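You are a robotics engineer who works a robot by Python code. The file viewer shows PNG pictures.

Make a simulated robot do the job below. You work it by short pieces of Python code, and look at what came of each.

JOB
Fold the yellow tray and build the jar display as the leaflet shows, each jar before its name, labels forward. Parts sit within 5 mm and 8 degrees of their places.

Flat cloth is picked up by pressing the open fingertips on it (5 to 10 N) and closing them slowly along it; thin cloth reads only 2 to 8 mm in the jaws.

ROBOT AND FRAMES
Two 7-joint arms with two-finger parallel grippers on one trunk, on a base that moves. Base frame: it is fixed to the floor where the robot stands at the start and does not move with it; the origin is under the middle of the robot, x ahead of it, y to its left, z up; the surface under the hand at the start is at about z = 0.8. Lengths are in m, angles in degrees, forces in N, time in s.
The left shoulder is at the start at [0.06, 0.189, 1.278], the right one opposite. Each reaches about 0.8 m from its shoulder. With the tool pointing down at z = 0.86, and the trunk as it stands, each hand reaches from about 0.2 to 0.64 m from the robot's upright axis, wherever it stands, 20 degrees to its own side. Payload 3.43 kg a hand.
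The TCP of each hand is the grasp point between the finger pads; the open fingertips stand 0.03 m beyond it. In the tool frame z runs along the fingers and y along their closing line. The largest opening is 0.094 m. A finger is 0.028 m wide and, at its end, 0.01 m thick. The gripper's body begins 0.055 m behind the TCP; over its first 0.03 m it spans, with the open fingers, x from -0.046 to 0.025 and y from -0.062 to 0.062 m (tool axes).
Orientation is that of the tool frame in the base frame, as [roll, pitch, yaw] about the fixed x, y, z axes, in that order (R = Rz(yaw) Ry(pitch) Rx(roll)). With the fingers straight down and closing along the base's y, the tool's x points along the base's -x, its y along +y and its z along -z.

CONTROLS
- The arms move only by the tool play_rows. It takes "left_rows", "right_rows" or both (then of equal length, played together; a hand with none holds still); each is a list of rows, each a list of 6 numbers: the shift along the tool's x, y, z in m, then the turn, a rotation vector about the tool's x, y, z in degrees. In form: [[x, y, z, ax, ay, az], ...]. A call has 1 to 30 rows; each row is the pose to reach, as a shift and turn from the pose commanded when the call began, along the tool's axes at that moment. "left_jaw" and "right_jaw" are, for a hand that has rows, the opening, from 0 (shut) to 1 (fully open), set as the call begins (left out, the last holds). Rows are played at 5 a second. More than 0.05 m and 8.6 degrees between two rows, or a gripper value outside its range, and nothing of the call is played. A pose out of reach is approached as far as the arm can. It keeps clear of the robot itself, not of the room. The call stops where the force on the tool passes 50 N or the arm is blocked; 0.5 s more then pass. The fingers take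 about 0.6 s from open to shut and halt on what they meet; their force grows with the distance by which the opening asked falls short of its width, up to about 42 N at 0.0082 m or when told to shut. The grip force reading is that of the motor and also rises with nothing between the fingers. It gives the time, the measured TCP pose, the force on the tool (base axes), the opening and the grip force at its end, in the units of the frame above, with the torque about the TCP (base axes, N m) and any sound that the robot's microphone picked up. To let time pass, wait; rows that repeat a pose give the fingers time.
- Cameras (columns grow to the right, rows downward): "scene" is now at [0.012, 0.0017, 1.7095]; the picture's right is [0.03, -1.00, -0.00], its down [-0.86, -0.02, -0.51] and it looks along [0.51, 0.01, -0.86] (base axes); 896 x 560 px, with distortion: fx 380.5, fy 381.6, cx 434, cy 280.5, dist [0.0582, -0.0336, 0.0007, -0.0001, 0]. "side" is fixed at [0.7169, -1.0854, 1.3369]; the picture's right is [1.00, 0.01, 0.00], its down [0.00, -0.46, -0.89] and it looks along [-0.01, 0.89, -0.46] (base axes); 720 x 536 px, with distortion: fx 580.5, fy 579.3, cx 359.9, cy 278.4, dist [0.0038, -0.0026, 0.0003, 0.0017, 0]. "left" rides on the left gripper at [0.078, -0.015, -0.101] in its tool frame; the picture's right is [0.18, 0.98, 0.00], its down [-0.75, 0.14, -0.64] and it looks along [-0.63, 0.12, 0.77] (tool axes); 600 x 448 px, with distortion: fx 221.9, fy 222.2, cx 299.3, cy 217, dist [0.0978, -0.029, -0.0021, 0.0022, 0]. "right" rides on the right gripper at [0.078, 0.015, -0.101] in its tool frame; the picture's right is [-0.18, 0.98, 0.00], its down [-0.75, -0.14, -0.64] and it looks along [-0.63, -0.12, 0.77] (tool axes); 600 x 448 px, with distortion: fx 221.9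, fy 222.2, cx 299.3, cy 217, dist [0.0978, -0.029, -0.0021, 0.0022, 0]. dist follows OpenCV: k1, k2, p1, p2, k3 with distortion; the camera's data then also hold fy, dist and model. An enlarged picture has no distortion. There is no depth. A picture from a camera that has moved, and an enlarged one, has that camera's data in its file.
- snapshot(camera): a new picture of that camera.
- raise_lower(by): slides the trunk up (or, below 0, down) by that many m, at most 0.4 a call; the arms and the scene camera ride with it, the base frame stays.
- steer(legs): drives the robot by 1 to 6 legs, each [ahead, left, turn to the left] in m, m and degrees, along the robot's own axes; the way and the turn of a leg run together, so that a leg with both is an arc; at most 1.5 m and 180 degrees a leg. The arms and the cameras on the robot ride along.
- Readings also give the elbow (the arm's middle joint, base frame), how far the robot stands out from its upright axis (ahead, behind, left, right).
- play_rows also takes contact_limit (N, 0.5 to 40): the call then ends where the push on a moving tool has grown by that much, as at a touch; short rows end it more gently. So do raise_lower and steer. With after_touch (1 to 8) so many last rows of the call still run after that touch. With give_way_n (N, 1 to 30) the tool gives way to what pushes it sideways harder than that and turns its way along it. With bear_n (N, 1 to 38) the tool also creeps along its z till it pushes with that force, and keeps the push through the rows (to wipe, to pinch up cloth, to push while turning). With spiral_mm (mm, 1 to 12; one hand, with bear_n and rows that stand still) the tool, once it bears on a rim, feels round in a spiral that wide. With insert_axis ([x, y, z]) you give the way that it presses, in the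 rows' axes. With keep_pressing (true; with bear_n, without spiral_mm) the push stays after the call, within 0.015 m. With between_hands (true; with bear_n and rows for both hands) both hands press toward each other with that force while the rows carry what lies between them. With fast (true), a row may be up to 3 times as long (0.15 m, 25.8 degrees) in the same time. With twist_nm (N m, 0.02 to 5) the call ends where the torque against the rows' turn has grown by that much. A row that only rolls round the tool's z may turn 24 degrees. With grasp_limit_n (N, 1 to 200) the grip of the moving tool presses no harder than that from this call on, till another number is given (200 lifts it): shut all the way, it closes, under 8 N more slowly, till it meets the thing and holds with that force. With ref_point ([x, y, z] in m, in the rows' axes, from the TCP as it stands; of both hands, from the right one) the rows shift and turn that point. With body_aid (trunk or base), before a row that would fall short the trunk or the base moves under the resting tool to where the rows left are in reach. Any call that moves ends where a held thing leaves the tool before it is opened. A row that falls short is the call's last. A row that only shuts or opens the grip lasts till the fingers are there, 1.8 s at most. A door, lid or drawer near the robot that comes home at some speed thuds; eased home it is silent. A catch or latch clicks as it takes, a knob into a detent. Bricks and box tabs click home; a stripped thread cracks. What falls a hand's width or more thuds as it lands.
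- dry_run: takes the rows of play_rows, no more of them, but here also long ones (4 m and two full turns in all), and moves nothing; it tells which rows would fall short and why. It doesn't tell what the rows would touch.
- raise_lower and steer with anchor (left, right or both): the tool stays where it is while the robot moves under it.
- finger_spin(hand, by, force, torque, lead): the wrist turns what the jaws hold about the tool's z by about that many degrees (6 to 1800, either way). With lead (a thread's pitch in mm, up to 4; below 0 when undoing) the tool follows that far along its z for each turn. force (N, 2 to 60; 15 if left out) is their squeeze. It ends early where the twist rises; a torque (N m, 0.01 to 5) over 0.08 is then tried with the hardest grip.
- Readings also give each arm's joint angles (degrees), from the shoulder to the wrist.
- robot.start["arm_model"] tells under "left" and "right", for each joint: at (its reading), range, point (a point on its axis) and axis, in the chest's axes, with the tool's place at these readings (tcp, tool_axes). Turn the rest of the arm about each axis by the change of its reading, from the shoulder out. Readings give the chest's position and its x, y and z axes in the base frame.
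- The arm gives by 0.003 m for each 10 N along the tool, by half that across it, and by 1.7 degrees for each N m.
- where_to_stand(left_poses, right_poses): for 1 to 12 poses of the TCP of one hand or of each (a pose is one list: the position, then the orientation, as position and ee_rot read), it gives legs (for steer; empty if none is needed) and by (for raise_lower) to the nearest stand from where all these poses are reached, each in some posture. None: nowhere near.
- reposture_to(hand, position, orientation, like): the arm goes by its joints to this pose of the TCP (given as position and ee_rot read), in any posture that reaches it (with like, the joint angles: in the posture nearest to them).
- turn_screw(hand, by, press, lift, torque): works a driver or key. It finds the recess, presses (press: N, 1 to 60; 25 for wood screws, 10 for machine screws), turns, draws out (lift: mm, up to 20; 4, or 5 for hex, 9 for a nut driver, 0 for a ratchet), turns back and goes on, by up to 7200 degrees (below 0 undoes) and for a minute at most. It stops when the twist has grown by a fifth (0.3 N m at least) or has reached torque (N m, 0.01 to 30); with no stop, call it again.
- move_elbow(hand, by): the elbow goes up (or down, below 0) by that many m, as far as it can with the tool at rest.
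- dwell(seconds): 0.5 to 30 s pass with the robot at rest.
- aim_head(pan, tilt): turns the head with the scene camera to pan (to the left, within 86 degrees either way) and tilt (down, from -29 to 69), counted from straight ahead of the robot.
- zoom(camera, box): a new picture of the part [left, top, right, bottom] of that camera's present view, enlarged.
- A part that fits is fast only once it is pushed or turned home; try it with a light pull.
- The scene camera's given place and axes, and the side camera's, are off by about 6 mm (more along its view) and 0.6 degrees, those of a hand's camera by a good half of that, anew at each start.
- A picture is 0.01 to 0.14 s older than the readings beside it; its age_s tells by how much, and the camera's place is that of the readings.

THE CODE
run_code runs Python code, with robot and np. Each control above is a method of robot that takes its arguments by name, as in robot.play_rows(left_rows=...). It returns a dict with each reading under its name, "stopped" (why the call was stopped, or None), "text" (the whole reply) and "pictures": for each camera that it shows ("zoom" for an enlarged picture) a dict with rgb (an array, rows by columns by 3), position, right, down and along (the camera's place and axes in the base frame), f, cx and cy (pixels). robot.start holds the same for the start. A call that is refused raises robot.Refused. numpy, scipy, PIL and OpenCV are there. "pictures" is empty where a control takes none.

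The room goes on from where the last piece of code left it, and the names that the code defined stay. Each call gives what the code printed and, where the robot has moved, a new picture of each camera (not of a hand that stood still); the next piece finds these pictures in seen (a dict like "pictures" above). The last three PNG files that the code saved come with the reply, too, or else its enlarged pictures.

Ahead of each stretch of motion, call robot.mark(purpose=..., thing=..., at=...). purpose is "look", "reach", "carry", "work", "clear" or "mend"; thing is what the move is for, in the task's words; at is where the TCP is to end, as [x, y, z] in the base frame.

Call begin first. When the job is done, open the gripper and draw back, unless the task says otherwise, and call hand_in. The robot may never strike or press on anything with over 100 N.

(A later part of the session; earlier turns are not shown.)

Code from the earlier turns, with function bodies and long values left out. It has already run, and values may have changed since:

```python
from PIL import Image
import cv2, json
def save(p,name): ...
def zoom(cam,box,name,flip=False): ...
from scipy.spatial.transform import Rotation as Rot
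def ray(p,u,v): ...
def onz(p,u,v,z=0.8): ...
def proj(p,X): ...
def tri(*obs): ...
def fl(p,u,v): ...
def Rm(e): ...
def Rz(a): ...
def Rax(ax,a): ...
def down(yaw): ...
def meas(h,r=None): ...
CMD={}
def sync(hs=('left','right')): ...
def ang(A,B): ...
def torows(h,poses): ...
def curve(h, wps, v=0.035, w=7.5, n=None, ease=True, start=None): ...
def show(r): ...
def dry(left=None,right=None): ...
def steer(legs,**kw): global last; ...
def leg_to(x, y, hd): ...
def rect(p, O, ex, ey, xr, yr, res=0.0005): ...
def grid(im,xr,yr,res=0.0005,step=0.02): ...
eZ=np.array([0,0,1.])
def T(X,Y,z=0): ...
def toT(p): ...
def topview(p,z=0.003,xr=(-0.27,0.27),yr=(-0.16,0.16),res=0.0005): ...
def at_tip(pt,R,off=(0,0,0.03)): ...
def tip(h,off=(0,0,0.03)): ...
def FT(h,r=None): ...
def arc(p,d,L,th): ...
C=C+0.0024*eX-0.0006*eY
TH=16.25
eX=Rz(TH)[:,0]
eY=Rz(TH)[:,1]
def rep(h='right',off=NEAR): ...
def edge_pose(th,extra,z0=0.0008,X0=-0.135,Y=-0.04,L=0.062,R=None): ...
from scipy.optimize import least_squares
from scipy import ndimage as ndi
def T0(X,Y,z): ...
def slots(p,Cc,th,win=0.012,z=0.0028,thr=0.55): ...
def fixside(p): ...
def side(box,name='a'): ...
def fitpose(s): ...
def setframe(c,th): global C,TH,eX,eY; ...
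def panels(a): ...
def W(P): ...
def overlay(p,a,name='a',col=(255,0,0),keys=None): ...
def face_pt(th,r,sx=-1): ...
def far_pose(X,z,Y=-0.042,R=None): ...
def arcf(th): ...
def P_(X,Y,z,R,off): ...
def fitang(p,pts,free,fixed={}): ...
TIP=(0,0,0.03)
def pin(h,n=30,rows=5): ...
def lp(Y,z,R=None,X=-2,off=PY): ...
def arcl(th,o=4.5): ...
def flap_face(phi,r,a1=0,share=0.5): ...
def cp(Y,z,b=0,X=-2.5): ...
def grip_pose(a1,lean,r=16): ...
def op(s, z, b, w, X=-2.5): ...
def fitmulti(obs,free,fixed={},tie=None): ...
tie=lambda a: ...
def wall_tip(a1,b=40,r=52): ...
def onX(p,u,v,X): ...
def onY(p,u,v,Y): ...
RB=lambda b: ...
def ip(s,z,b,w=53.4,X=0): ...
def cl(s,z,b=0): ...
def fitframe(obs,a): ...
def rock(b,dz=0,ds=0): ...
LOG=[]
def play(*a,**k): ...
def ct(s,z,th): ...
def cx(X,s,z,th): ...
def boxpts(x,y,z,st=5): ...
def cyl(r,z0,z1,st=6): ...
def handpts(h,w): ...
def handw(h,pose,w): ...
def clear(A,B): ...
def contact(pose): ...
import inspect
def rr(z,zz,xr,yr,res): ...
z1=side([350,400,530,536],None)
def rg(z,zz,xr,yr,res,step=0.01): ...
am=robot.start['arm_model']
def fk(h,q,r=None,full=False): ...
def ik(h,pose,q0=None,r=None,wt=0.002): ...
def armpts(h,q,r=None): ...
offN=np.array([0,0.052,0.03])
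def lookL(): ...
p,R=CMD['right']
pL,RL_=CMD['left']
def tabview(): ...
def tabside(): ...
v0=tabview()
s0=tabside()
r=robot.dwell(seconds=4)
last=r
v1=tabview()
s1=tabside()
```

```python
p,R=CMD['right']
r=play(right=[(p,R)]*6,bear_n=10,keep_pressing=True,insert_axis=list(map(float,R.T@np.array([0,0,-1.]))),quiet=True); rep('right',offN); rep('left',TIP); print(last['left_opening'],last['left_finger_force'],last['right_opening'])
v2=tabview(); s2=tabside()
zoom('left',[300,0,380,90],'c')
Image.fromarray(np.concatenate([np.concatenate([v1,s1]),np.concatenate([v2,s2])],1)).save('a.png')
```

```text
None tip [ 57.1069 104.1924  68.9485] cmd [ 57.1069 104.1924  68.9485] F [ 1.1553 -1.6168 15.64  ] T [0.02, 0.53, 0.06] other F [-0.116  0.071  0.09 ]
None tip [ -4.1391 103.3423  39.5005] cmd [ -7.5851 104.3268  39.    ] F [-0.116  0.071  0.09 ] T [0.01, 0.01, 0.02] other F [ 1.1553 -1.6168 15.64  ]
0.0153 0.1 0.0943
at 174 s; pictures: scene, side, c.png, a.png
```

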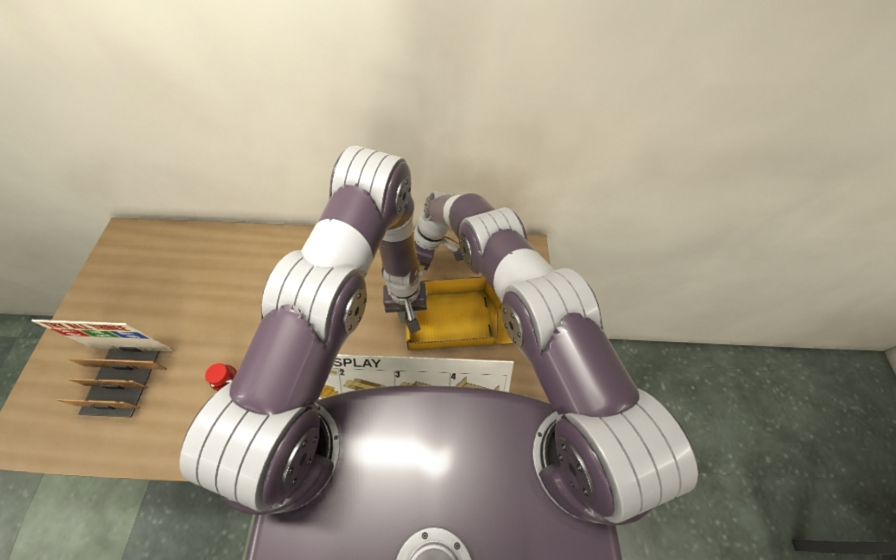

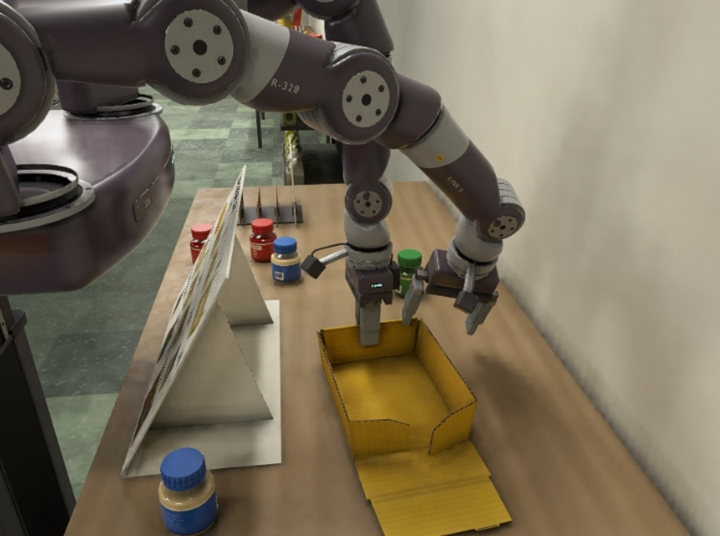

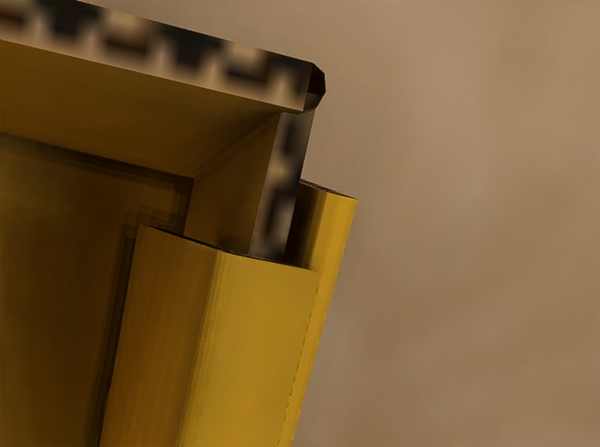

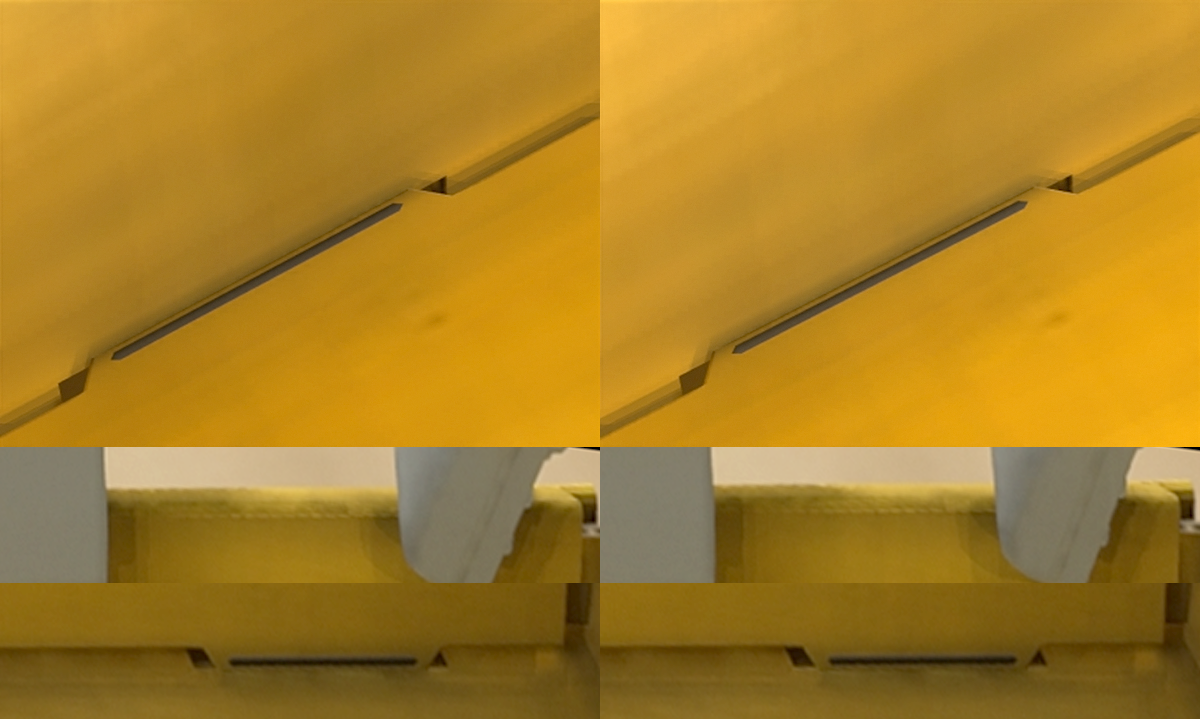

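```python
RLk=Rax(eX,8)@down(TH)
goal=P_(-8,106.3,38.5,RLk,TIP)
print('clear',clear(handw('left',goal,14),handw('right',meas('right'),94)))
q,e=ik('left',goal); print(np.round(q),e,clear(armpts('left',q),armpts('right',last['right_joint angles'])))
rows=curve('left',[goal],w=3,n=3)
dry(left=rows)
robot.mark(purpose='work',thing='yellow tray',at=list(goal[0]))
r=play(left=rows,quiet=True); rep('left',TIP)
r=play(left=[goal]*3,left_jaw=0.0,quiet=True); rep('right',offN); rep('left',TIP); print(last['left_opening'],last['left_finger_force'],last['right_opening'])
v3=tabview(); s3=tabside()
zoom('left',[270,0,390,120],'c')
Image.fromarray(np.concatenate([np.concatenate([v2,s2]),np.concatenate([v3,s3])],1)).save('a.png')
```

```text
clear 14.318277250865735
[-23.  67.  12.  94. -35.  12.  63.] 0.0007111391212170827 107.43155783188553
every row is in reach
None tip [ -5.5686 104.2118  39.7849] cmd [ -8.  106.3  38.5] F [-0.1847  1.6988  0.3   ] T [-0.01, 0.02, -0.01] other F [ 1.4914 -2.2396 10.1   ]
None tip [ 56.6188 103.5942  69.2485] cmd [ 57.1069 104.1924  68.9485] F [ 1.7477 -3.6987 11.28  ] T [-0.03, 0.52, 0.2] other F [1.021  2.6186 2.34  ]
None tip [ -5.3527 105.8955  38.57  ] cmd [ -8.  106.3  38.5] F [1.021  2.6186 2.34  ] T [-1.07, 0.34, 0.33] other F [ 1.7477 -3.6987 11.28  ]
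0.0109 42.3 0.0943
at 177 s; pictures: scene, left, side, c.png, a.png
```

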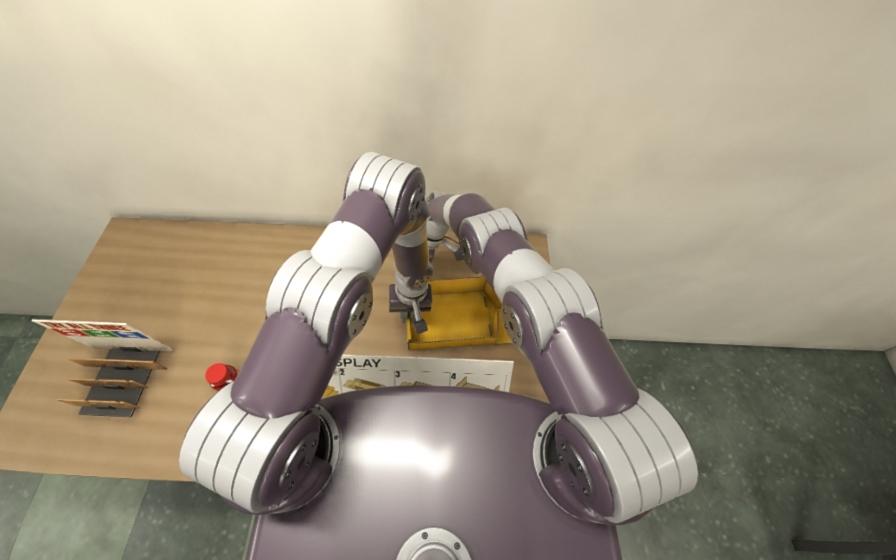

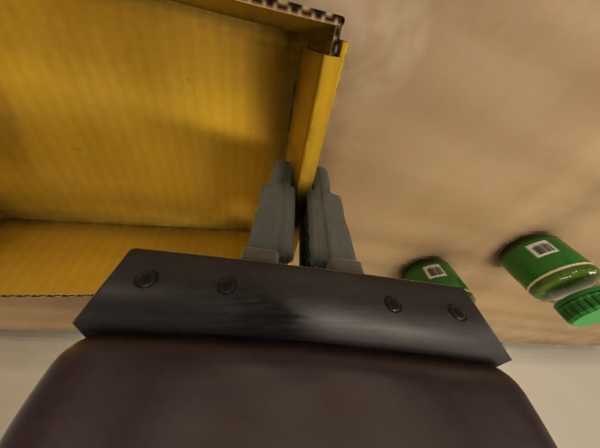

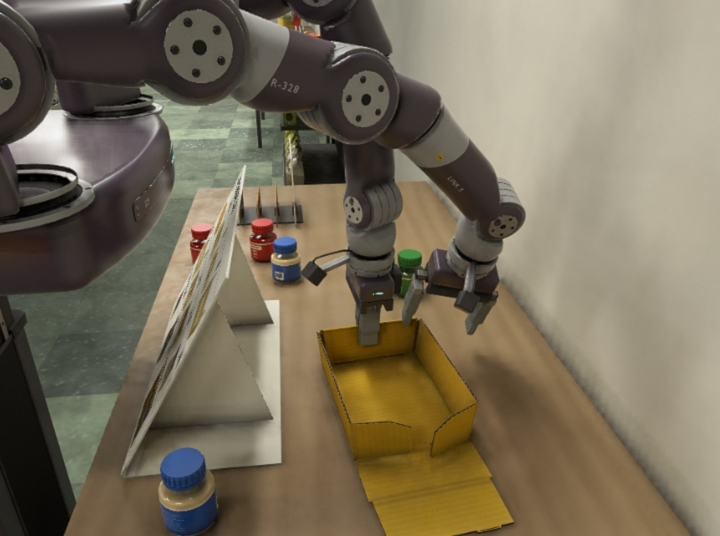

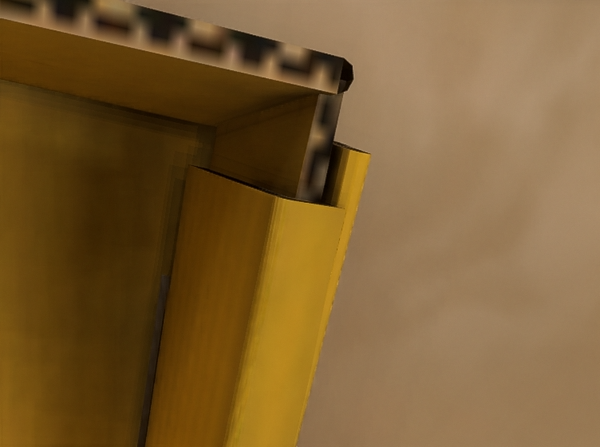

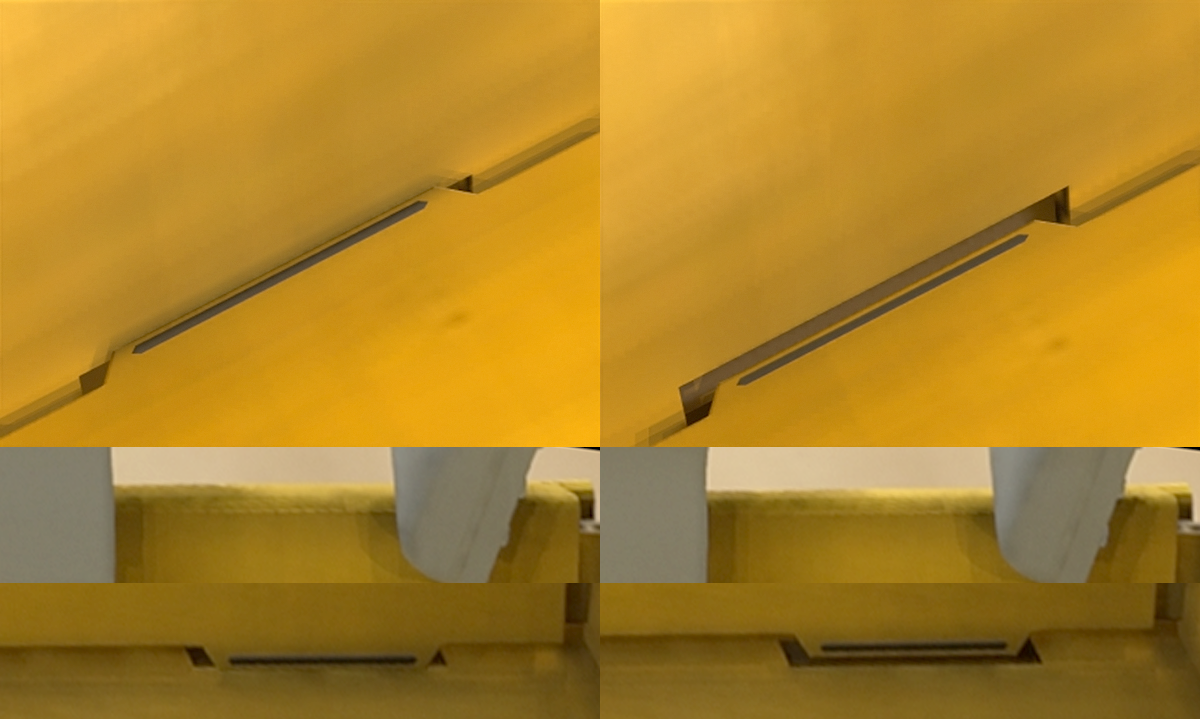

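```python
p,R=CMD['right']
r=play(right=[(p,R)]*4,bear_n=35,keep_pressing=True,insert_axis=list(map(float,R.T@np.array([0,0,-1.]))),quiet=True); rep('right',offN); rep('left',TIP); print(last['left_opening'],last['left_finger_force'],last['right_opening'])
v4=tabview(); s4=tabside()
pL,RL_=CMD['left']
r=play(left=[(pL,RL_)]*5,left_jaw=0.0,grasp_limit_n=7,quiet=True); rep('right',offN); rep('left',TIP); print(last['left_opening'],last['left_finger_force'],last['right_opening'])
v5=tabview(); s5=tabside()
zoom('left',[270,0,390,120],'c')
Image.fromarray(np.concatenate([np.concatenate([v4,s4]),np.concatenate([v5,s5])],1)).save('a.png')
```

```text
None tip [ 57.0977 102.6832  68.7164] cmd [ 57.0977 102.6832  68.7164] F [-1.1805 -3.8474 25.53  ] T [0.17, 1.8, 0.22] other F [3.4423 3.2068 1.49  ]
None tip [ -5.4279 105.8241  38.5703] cmd [ -8.  106.3  38.5] F [3.4423 3.2068 1.49  ] T [-0.75, -0.34, 0.46] other F [-1.1805 -3.8474 25.53  ]
0.0109 41.7 0.0943
None tip [ 56.2588 102.6146  67.3169] cmd [ 57.0977 102.6832  68.7164] F [-0.1549 -3.026  32.7   ] T [0.14, 1.73, 0.18] other F [2.6648 2.9516 1.39  ]
None tip [ -5.2241 106.2358  38.4583] cmd [ -8.  106.3  38.5] F [2.6648 2.9516 1.39  ] T [-0.13, -0.08, 0.18] other F [-0.1549 -3.026  32.7   ]
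0.0124 9.1 0.0943
at 179 s; pictures: scene, right, side, c.png, a.png
```

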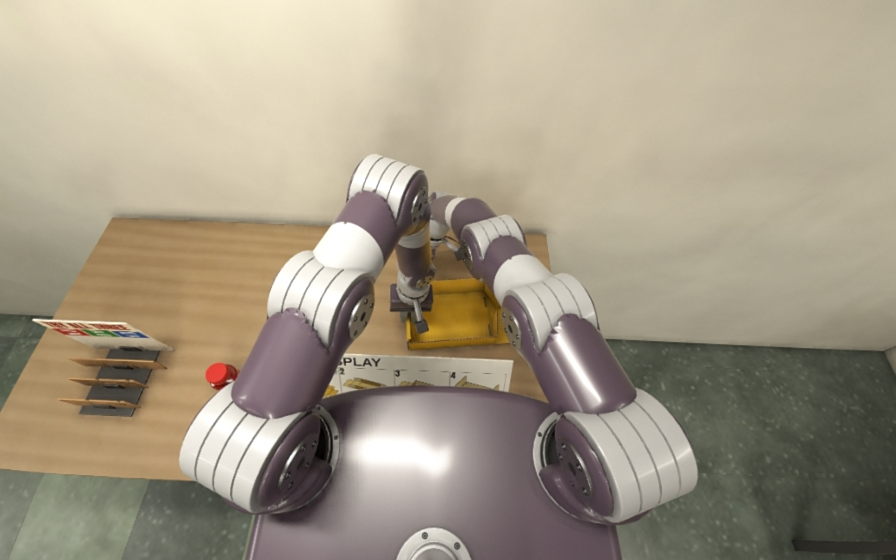

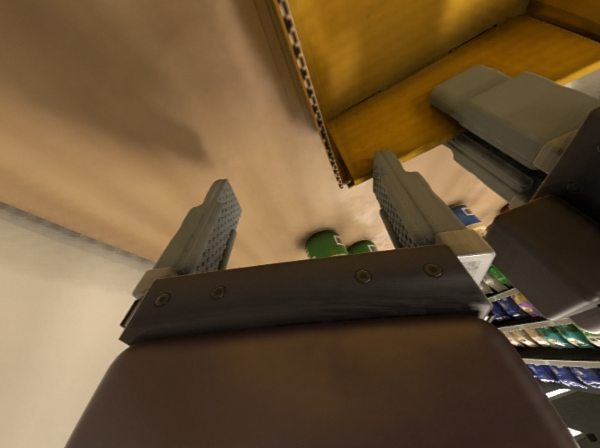

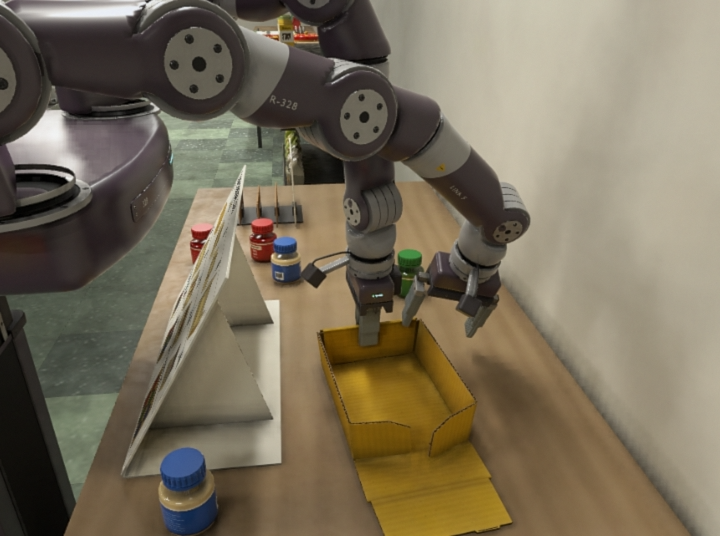

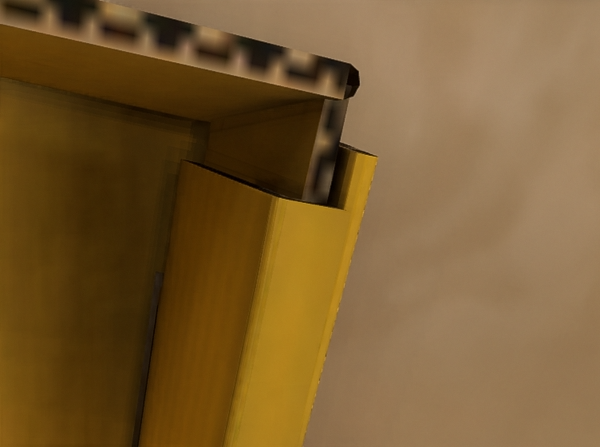

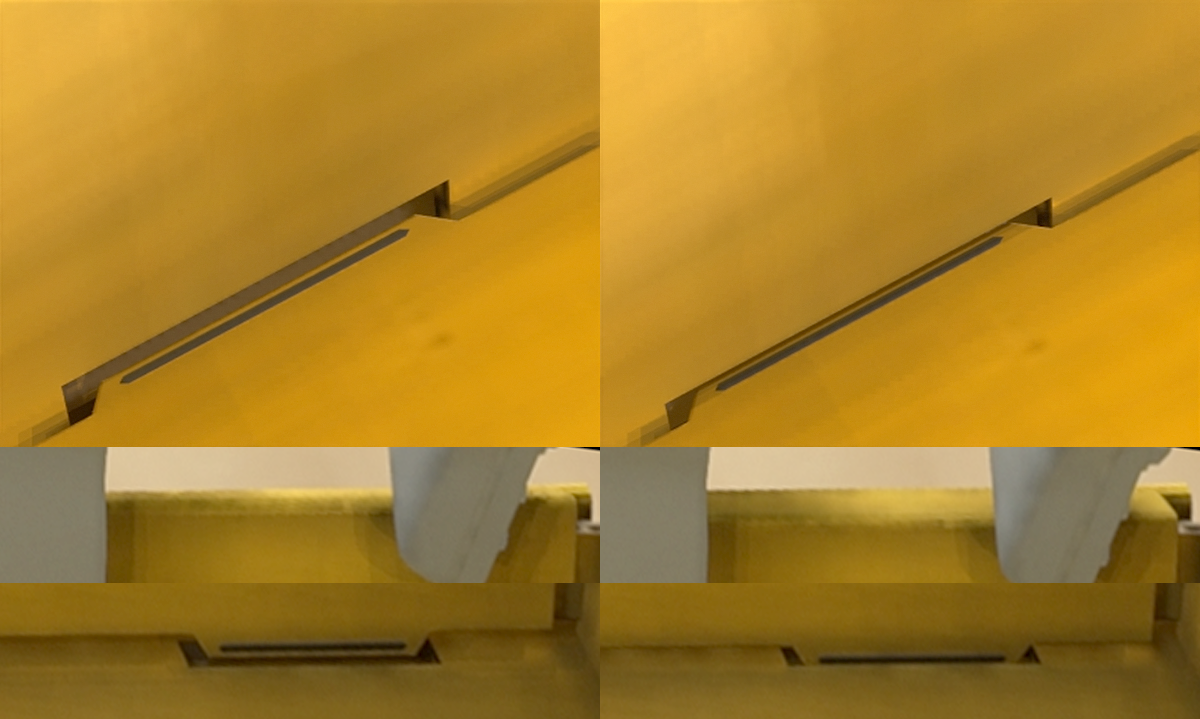

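```python
pL,RL_=CMD['left']
r=play(left=[(pL,RL_)]*4,left_jaw=0.0175/0.094,grasp_limit_n=200,quiet=True); rep('right',offN); rep('left',TIP); print(last['left_opening'],last['left_finger_force'],last['right_opening'])
print(r['text'][-300:])
v6=tabview(); s6=tabside()
zoom('left',[270,0,390,120],'c')
Image.fromarray(np.concatenate([np.concatenate([v5,s5]),np.concatenate([v6,s6])],1)).save('a.png')
```

```text
None tip [ 56.0611 102.1785  65.8259] cmd [ 57.0977 102.6832  68.7164] F [ 0.1533 -2.1037 33.23  ] T [0.12, 1.73, 0.13] other F [-0.0347  0.3082  0.37  ]
None tip [ -5.8977 103.981   38.1515] cmd [ -8.  106.3  38.5] F [-0.0347  0.3082  0.37  ] T [0.0, 0.01, -0.02] other F [ 0.1533 -2.1037 33.23  ]
0.0173 0.0 0.0943
: [-0.853, 0.137]
robot x, y, heading: [0.3316, -0.4577, 8.9]
stands out: [0.607, 0.263, 0.274, 0.274]
chest position: [0.3306, -0.4584, 1.2807]
chest axes: [[0.9872, 0.1593, 0.0004], [-0.1593, 0.9872, 0.0007], [-0.0003, -0.0008, 1.0]]
head pan, tilt: [1.5, 59.6]
stops so far: 2, the hardest at 65 N
at 181 s; pictures: scene, left, side, c.png, a.png
```

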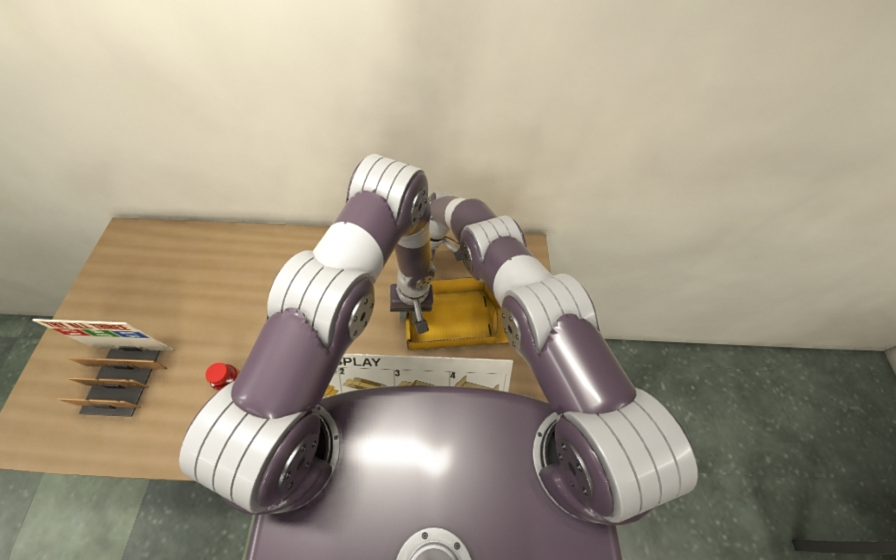

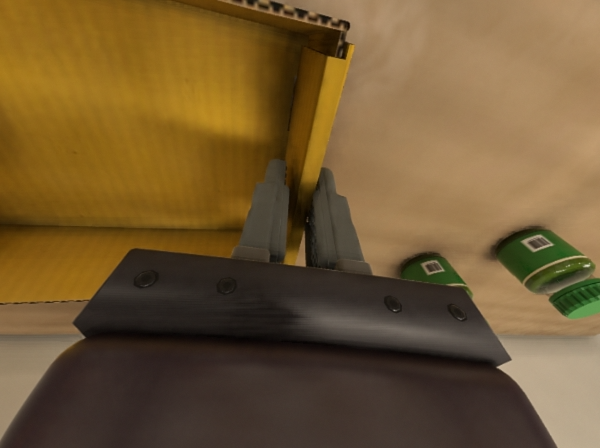

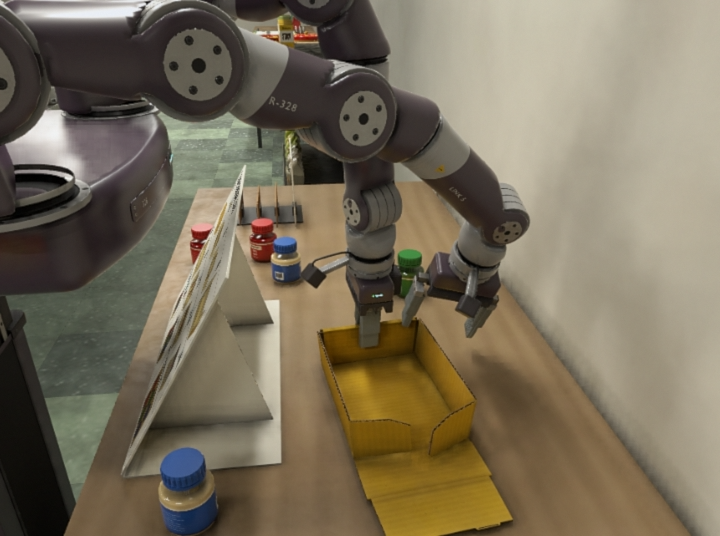

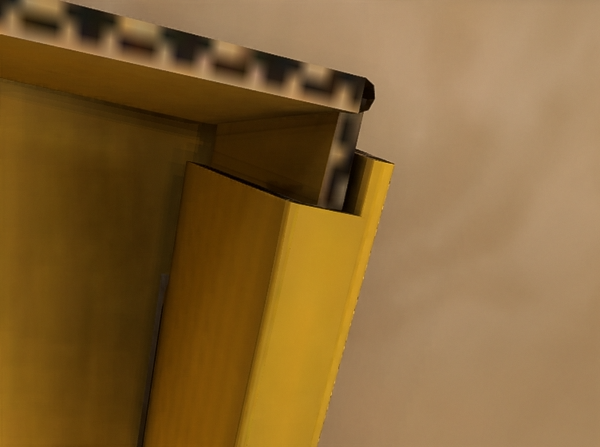

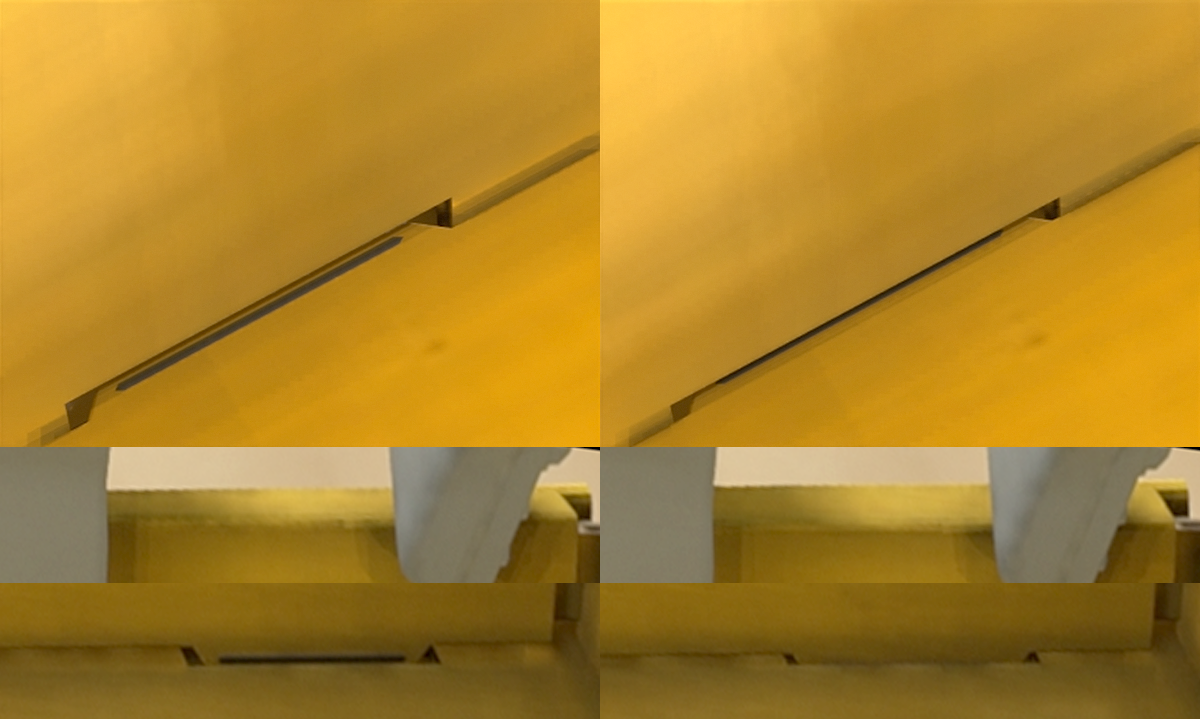

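```python
print([l for t in LOG[-15:] for l in t.split('\n') if 'sound' in l or 'click' in l])
p,R=CMD['right']
robot.mark(purpose='clear',thing='yellow tray',at=list(p+eZ*0.008))
r=play(right=[(p+eZ*d,R) for d in (0.004,0.008,0.012,0.017,0.021)],quiet=True); sync(['right']); rep('right',offN); rep('left',TIP)
v7=tabview(); s7=tabside()
zoom('left',[270,0,390,120],'c')
Image.fromarray(np.concatenate([np.concatenate([v6,s6]),np.concatenate([v7,s7])],1)).save('a.png')
```

```text
[]
None tip [ 55.5062 105.2812  67.2689] cmd [ 55.5062 105.2812  67.2689] F [-0.0992 -0.3875 -0.6   ] T [-0.01, -0.01, 0.0] other F [0.2185 0.0473 0.1   ]
None tip [ -4.0998 105.159   37.951 ] cmd [ -8.  106.3  38.5] F [0.2185 0.0473 0.1   ] T [0.0, 0.01, 0.03] other F [-0.0992 -0.3875 -0.6   ]
at 182 s; pictures: scene, right, side, c.png, a.png
```

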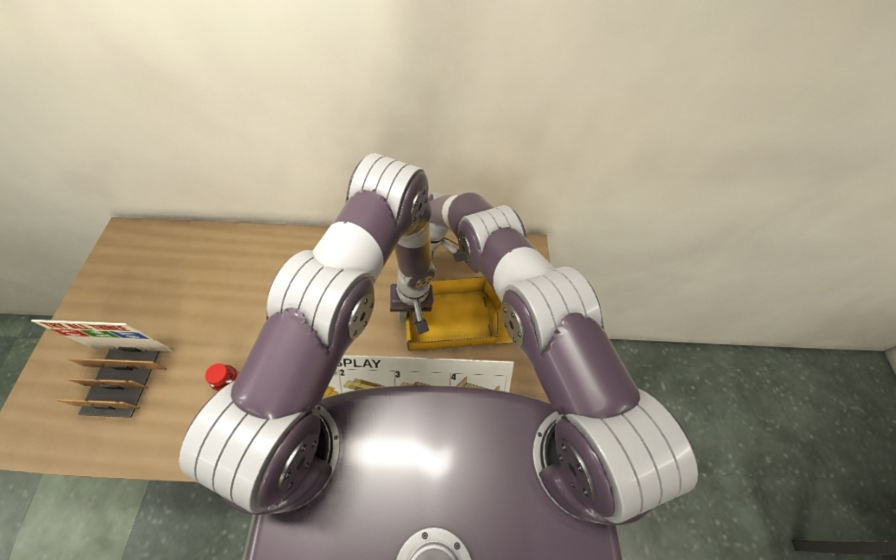

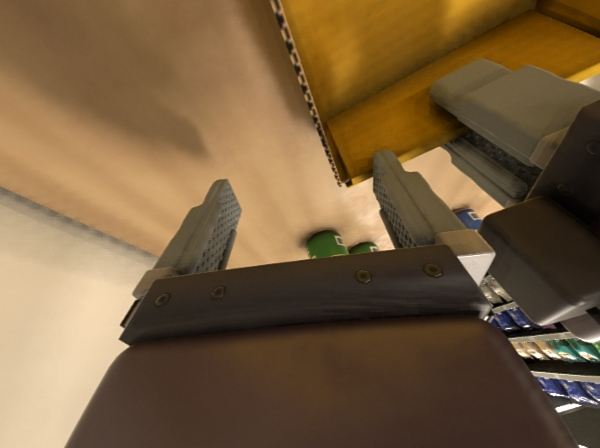

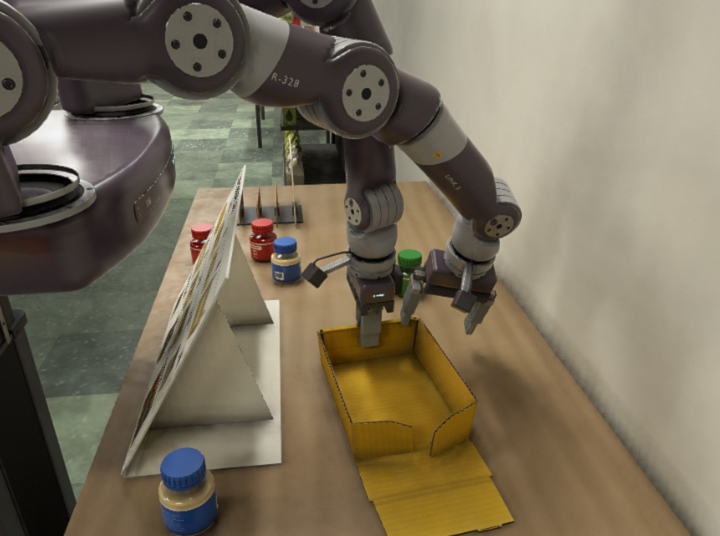

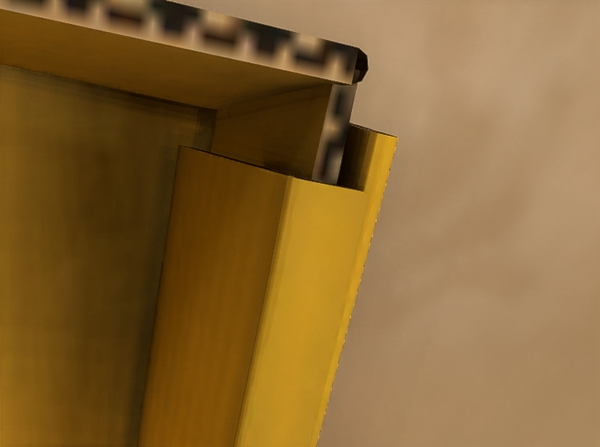

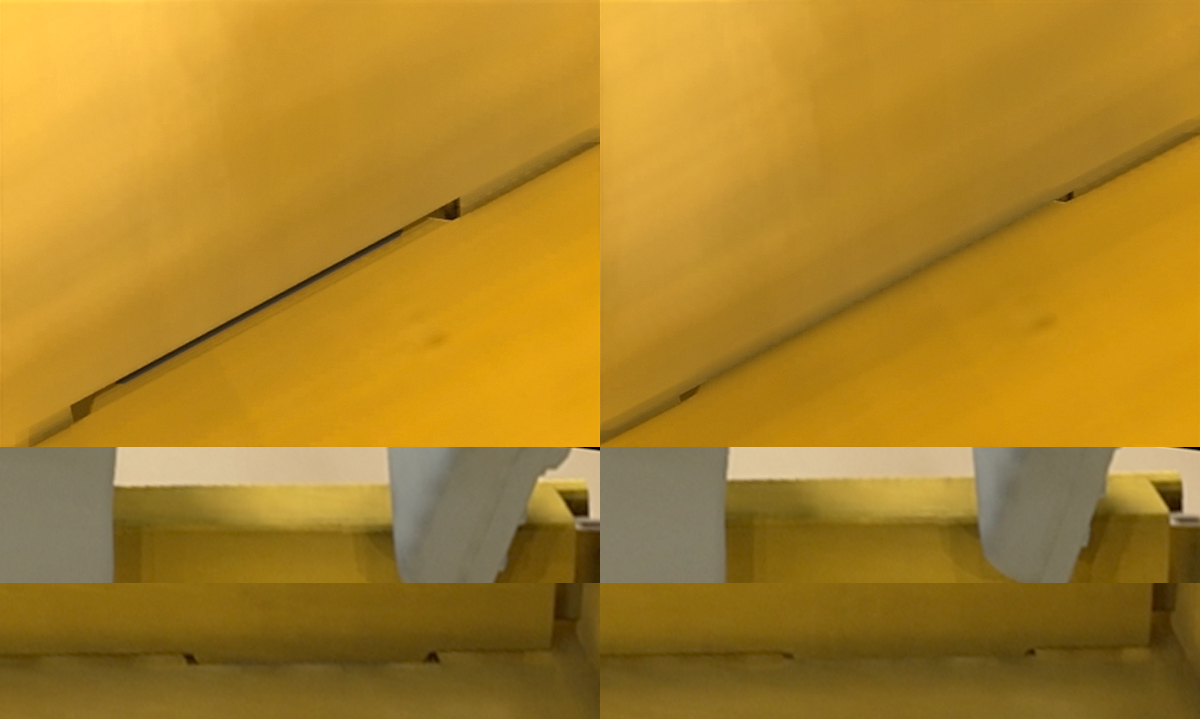

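```python
import linecache
ks=[k for k in linecache.cache if k.startswith('<') or 'piece' in k or 'code' in k]
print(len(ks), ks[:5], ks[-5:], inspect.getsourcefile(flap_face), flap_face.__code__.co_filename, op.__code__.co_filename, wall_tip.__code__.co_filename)
```

```text
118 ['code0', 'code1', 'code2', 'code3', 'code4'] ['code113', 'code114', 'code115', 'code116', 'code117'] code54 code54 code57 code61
at 182 s; pictures: none, as the robot has not moved
```

```python
import re
REF=dict(z=z1,C=C.copy(),TH=TH)
def yel(im): 
    im=im.astype(np.float32); return cv2.GaussianBlur(((im[...,0]+im[...,1])/2-im[...,2])/(im.sum(2)+30),(0,0),1.5)
def regtray(z,xr=(-0.095,0.095),yr=(-0.25,-0.145),res=0.00025):
    ex=Rz(REF['TH'])[:,0]; ey=Rz(REF['TH'])[:,1]
    A=rect(REF['z'],REF['C']+[0,0,0.0028],ex,ey,xr,yr,res); a=yel(A); ma=ndi.binary_erosion(A.sum(2)>0,iterations=8)
    def im(x):
        B=rect(z,np.array([x[0],x[1],0.8028]),Rz(x[2])[:,0],Rz(x[2])[:,1],xr,yr,res); return yel(B),ndi.binary_erosion(B.sum(2)>0,iterations=8)
    x=np.array([C[0],C[1],TH])
    for sg in (8,3,1):
        _,mb=im(x); m=ma&ndi.binary_erosion(mb,iterations=10+2*sg)&ndi.binary_erosion(ma,iterations=2*sg)
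        f=lambda y:(cv2.GaussianBlur(im(x+y*[1e-3,1e-3,0.3])[0]-a,(0,0),sg))[m][::5]
        so=least_squares(f,np.ones(3)*0.01,diff_step=None,x_scale=1,jac=lambda y:np.stack([(f(y+e*0.2)-f(y-e*0.2))/0.4 for e in np.eye(3)],1)); x=x+so.x*[1e-3,1e-3,0.3]
    return x,float(np.sqrt(np.mean(so.fun**2)))
z=side([350,400,530,536],None); x,e=regtray(z); print(x,e,C,TH)
setframe(x[:2],x[2]); RE=down(TH); RR0=down(TH+90); RL0=down(TH-90)
Image.fromarray(rg(z,0.0028,(-0.095,0.095),(-0.255,-0.085),0.0002)).save('b.png')
z=side([335,370,495,490],'a'); overlay(z,dict(n=84,f=84,enr=78,efr=66),'a',keys=['enr','efr','n','f'])
for t in LOG:
    m=re.search(r't: ([\d.]+)',t); f=re.search(r'left_wrist_force: (.*)',t); q=re.search(r'left_ft_torque: (.*)',t); p=re.search(r'left_position: (.*)',t)
    if m and 60<float(m.group(1))<125: print(m.group(1),p.group(1),f.group(1),q.group(1))
```

```text
[ 0.7521 -0.4159 15.3967] 0.0052182176150381565 [ 0.7507 -0.418   0.8   ] 14.351938103373389
at 182 s; pictures: b.png, a.png
```

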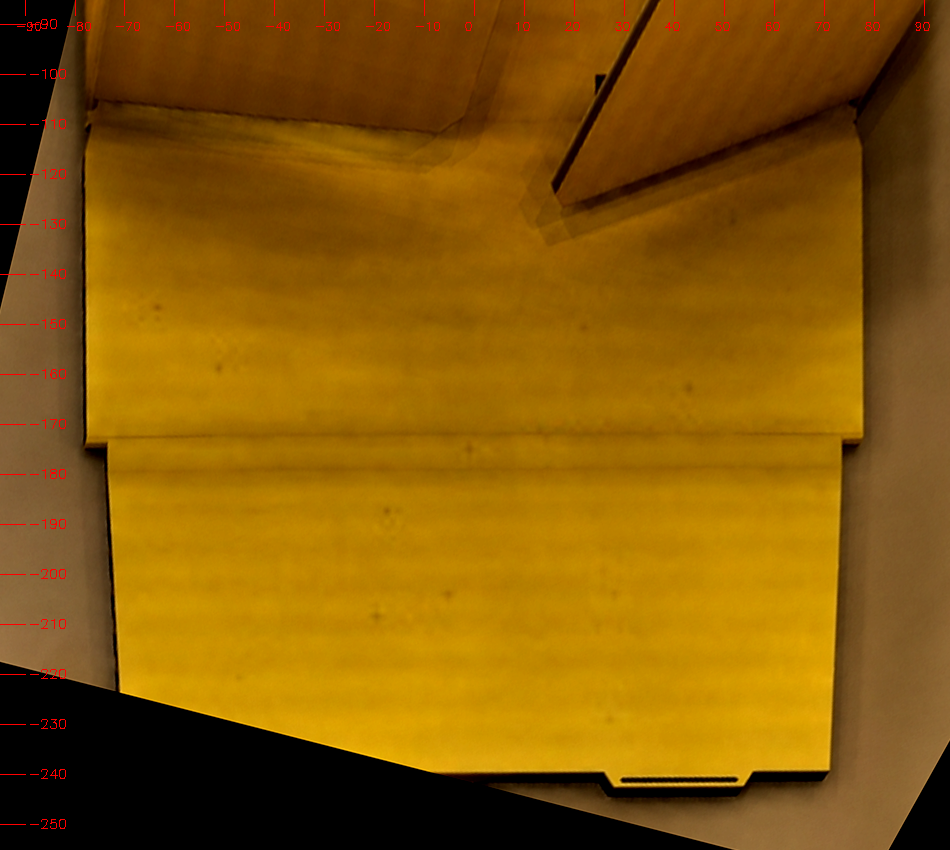

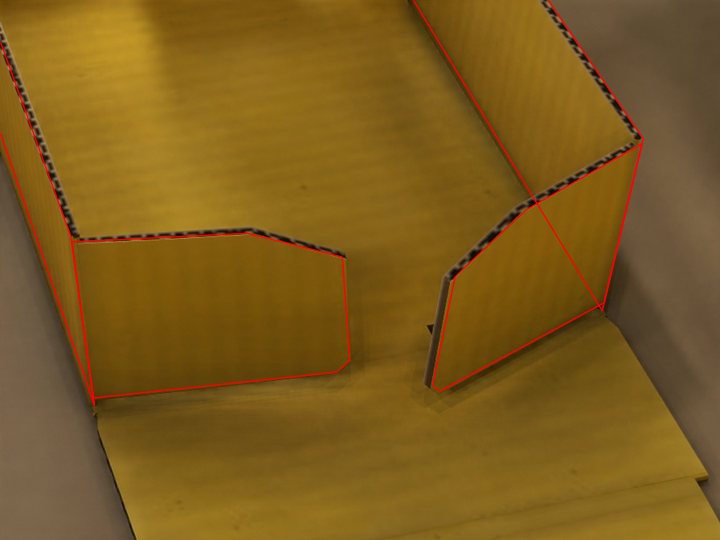

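```python
def RBr(b): return Rax(eX,b)@down(TH)
def opr(s,z,b,w,X=0): return P_(X,-s,z,RBr(b),(0,-w/2000,0.03))   # outer pad corner
def ipr(s,z,b,w,X=0): return P_(X,-s,z,RBr(b),(0,w/2000,0.03))    # inner pad corner
def cpr(s,z,b,X=0): return P_(X,-s,z,RBr(b),TIP)
def tipr(w,o=-1): t=tip('right',(0,o*w/2000,0.03)); return np.round([t[0],-t[1],t[2]],1)
RPIN=Rax(eX,-24)@down(TH); PINP=P_(-3,18,7,RPIN,TIP)
LHp=handw('left',PINP,0)
ql,e=ik('left',PINP); print('left pin',np.round(ql),round(e,2))
q=None
for name,ps,w in [('ears',P_(0,-77,34,RR0,TIP),94),('edge',opr(240,1,4,94),94),('arc90',opr(178,55,12,94),94),('158',opr(130,23,30,94),94),('grip',cpr(177,22,0),6),('up',cpr(104,87,-10),6),('under',opr(163,32,40,94),94),('push',opr(110,52,45,94),94),('56',opr(110,48,56,50),50),('30',opr(110,48,30,50),50),('0',opr(110,46,0,50),50),('-8',cpr(106,38,-8),12)]:
    q,e=ik('right',ps,q); print(name,np.round(q),round(e,1),'hands',round(clear(LHp,handw('right',ps,w))),'arms',round(clear(armpts('left',ql),armpts('right',q))))
```

```text
left pin [-17.  83.  -1.  97. -70. -23.  93.] 0.0
ears [-13.  56.  37.  75.   0.  12. -83.] 0.0 hands 34 arms 167
edge [  7.  66.  29.  74.  18.  13. -31.] 0.0 hands 139 arms 290
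arc90 [  3.  51.  38.  77.  38.  20. -45.] 0.0 hands 79 arms 261
158 [  6.  58.  43.  65.  56.  36. -65.] 0.0 hands 52 arms 259
grip [ 2. 54. 47. 64.  0. 15. -8.] 0.0 hands 122 arms 264
up [-15.  38.  58.  64. -25.  24.  32.] 0.0 hands 54 arms 178
under [ 16.  57.  56.  44.  48.  53. -62.] 0.0 hands 85 arms 320
push [ 12.  56.  49.  57.  58.  53. -68.] 0.0 hands 42 arms 282
56 [ 17.  90. -12.  94.  64.  53. -82.] 20.6 hands 78 arms 307
30 [  6.  81. -12. 103.  66.  32. -77.] 0.0 hands 66 arms 260
0 [-12.  78. -12. 107.   0.   6.   6.] 0.0 hands 37 arms 178
-8 [-14.  69.  11.  93. -44.  11.  51.] 0.0 hands 41 arms 174
at 182 s; pictures: none, as the robot has not moved
```

```python
def branch(h,pose,r=None):
    # all solutions over the redundancy: returns list of q
    out=[]; rg_=np.array(am[h]['range'])
    for j3 in (-20,0,20,40,60,80,92):
        for j5,j6 in ((60,40),(-60,40),(-120,-40),(120,-40),(0,-20)):
            q0=np.array([5,70,j3,60,j5,j6,0.]); 
            def rs(q):
                P,Rt=fk(h,q,r); return np.r_[(P-pose[0])*1000,Rot.from_matrix(Rt.T@pose[1]).as_rotvec(degrees=True)*3,(q[2]-j3)]
            so=least_squares(rs,q0,max_nfev=40); q=so.x.copy(); q[4]=(q[4]+180)%360-180; q[6]=(q[6]+180)%360-180
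            if np.linalg.norm(so.fun)<0.5 and all(q[:4]>=rg_[:4,0]) and all(q[:4]<=rg_[:4,1]) and not any(np.abs(q-o).max()<2 for o in out): out.append(q)
    return out
for b in (48,56):
  for g in (-10,0,10):
    R=RBr(b)@Rax(np.array([0,1.,0]),g); ps=P_(0,-110,48,R,(0,-0.025,0.03))
    S=[q for q in branch('right',ps) if q[5]>0]
    print(b,g,'points along X %.2f'%(R[:,2]@eX),[tuple(np.round(q[[1,2,3,4,5]]).astype(int).tolist()) for q in S])
```

```text
48 -10 points along X 0.17 [(92, -20, 106, 79, 49), (82, 0, 95, 78, 49), (72, 20, 83, 76, 50), (63, 40, 68, 73, 51), (55, 60, 49, 68, 53), (51, 80, 25, 62, 57), (52, 92, 4, 58, 61)]
48 0 points along X 0.00 [(94, -20, 96, 61, 52), (83, 0, 86, 61, 53), (74, 20, 73, 59, 54), (66, 40, 57, 57, 56), (59, 60, 36, 53, 60), (59, 80, 4, 48, 68)]
48 10 points along X -0.17 [(97, -20, 84, 47, 61), (87, 0, 74, 47, 61), (78, 20, 60, 46, 63), (71, 40, 42, 44, 66), (68, 60, 15, 42, 73)]
56 -10 points along X 0.17 [(97, -20, 99, 73, 58), (87, 0, 89, 73, 58), (77, 20, 76, 72, 59), (69, 40, 60, 69, 60), (62, 60, 40, 66, 63), (60, 80, 11, 61, 68)]
56 0 points along X -0.00 [(98, -20, 89, 59, 62), (88, 0, 79, 59, 62), (79, 20, 65, 58, 63), (72, 40, 48, 56, 66), (67, 60, 24, 53, 71)]
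56 10 points along X -0.17 [(102, -20, 77, 48, 70), (92, 0, 66, 48, 70), (83, 20, 52, 47, 72), (77, 40, 32, 46, 76)]
at 182 s; pictures: none, as the robot has not moved
```

```python
sync(['left'])
print(tip('left',TIP),tip('right',TIP))
Rp=curve('right',[P_(103,70,88,Rax(eY,5)@Rax(eX,17)@down(TH+82),TIP),P_(70,-10,94,Rax(eX,10)@down(TH+86),TIP),P_(15,-105,90,Rax(eX,3)@RR0,TIP),P_(0,-146,66,RR0,TIP),P_(0,-148,36,RR0,TIP)],n=12)
p0,R0=CMD['left']; t0=tip('left',TIP)
Lp=[(p0+eZ*0.002,R0)]+curve('left',[P_(-6,t0[1]+2,62,Rax(eX,2)@RE,TIP),P_(-6,100,82,Rax(eX,-4)@RE,TIP),P_(-5,72,84,Rax(eX,-11)@RE,TIP),P_(-4,35,58,Rax(eX,-19)@RE,TIP),P_(-3,18,18,RPIN,TIP)],n=11,start=(p0+eZ*0.002,R0))
ql=qr=None
for a,b in zip(Lp,Rp):
    ql,e1=ik('left',a,ql); qr,e2=ik('right',b,qr)
    print(np.round(toT(a[0]+a[1]@TIP)*1000),np.round(toT(b[0]+b[1]@TIP)*1000),'hands',round(clear(handw('left',a,30),handw('right',b,94))),'arms',round(clear(armpts('left',ql),armpts('right',qr))),round(e1,1),round(e2,1))
dry(Lp,Rp)
```

```text
[ -4.026  103.6106  37.951 ] [105.6248  93.092   56.9022]
[ -4. 104.  40.] [105.  85.  73.] hands 7 arms 107 0.0 0.0
[ -5. 105.  49.] [102.  65.  89.] hands 6 arms 121 0.0 0.0
[ -6. 105.  64.] [92. 40. 92.] hands 15 arms 144 0.0 0.0
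[ -6. 102.  79.] [79. 10. 94.] hands 28 arms 159 0.0 0.0
[-6. 95. 83.] [ 66. -17.  94.] hands 43 arms 173 0.0 0.0
[-5. 77. 84.] [ 51. -43.  93.] hands 46 arms 180 0.0 0.0
[-5. 61. 81.] [ 34. -69.  92.] hands 57 arms 189 0.0 0.0
[-4. 44. 68.] [ 20. -94.  91.] hands 70 arms 200 0.0 0.0
[-4. 32. 54.] [   8. -122.   86.] hands 89 arms 219 0.0 0.0
[-3. 24. 39.] [   0. -145.   68.] hands 104 arms 234 0.0 0.0
[-3. 19. 25.] [  -0. -148.   48.] hands 103 arms 235 0.0 0.0
[-3. 18. 18.] [  -0. -148.   36.] hands 103 arms 235 0.0 0.0
every row is in reach
at 182 s; pictures: scene, side
```

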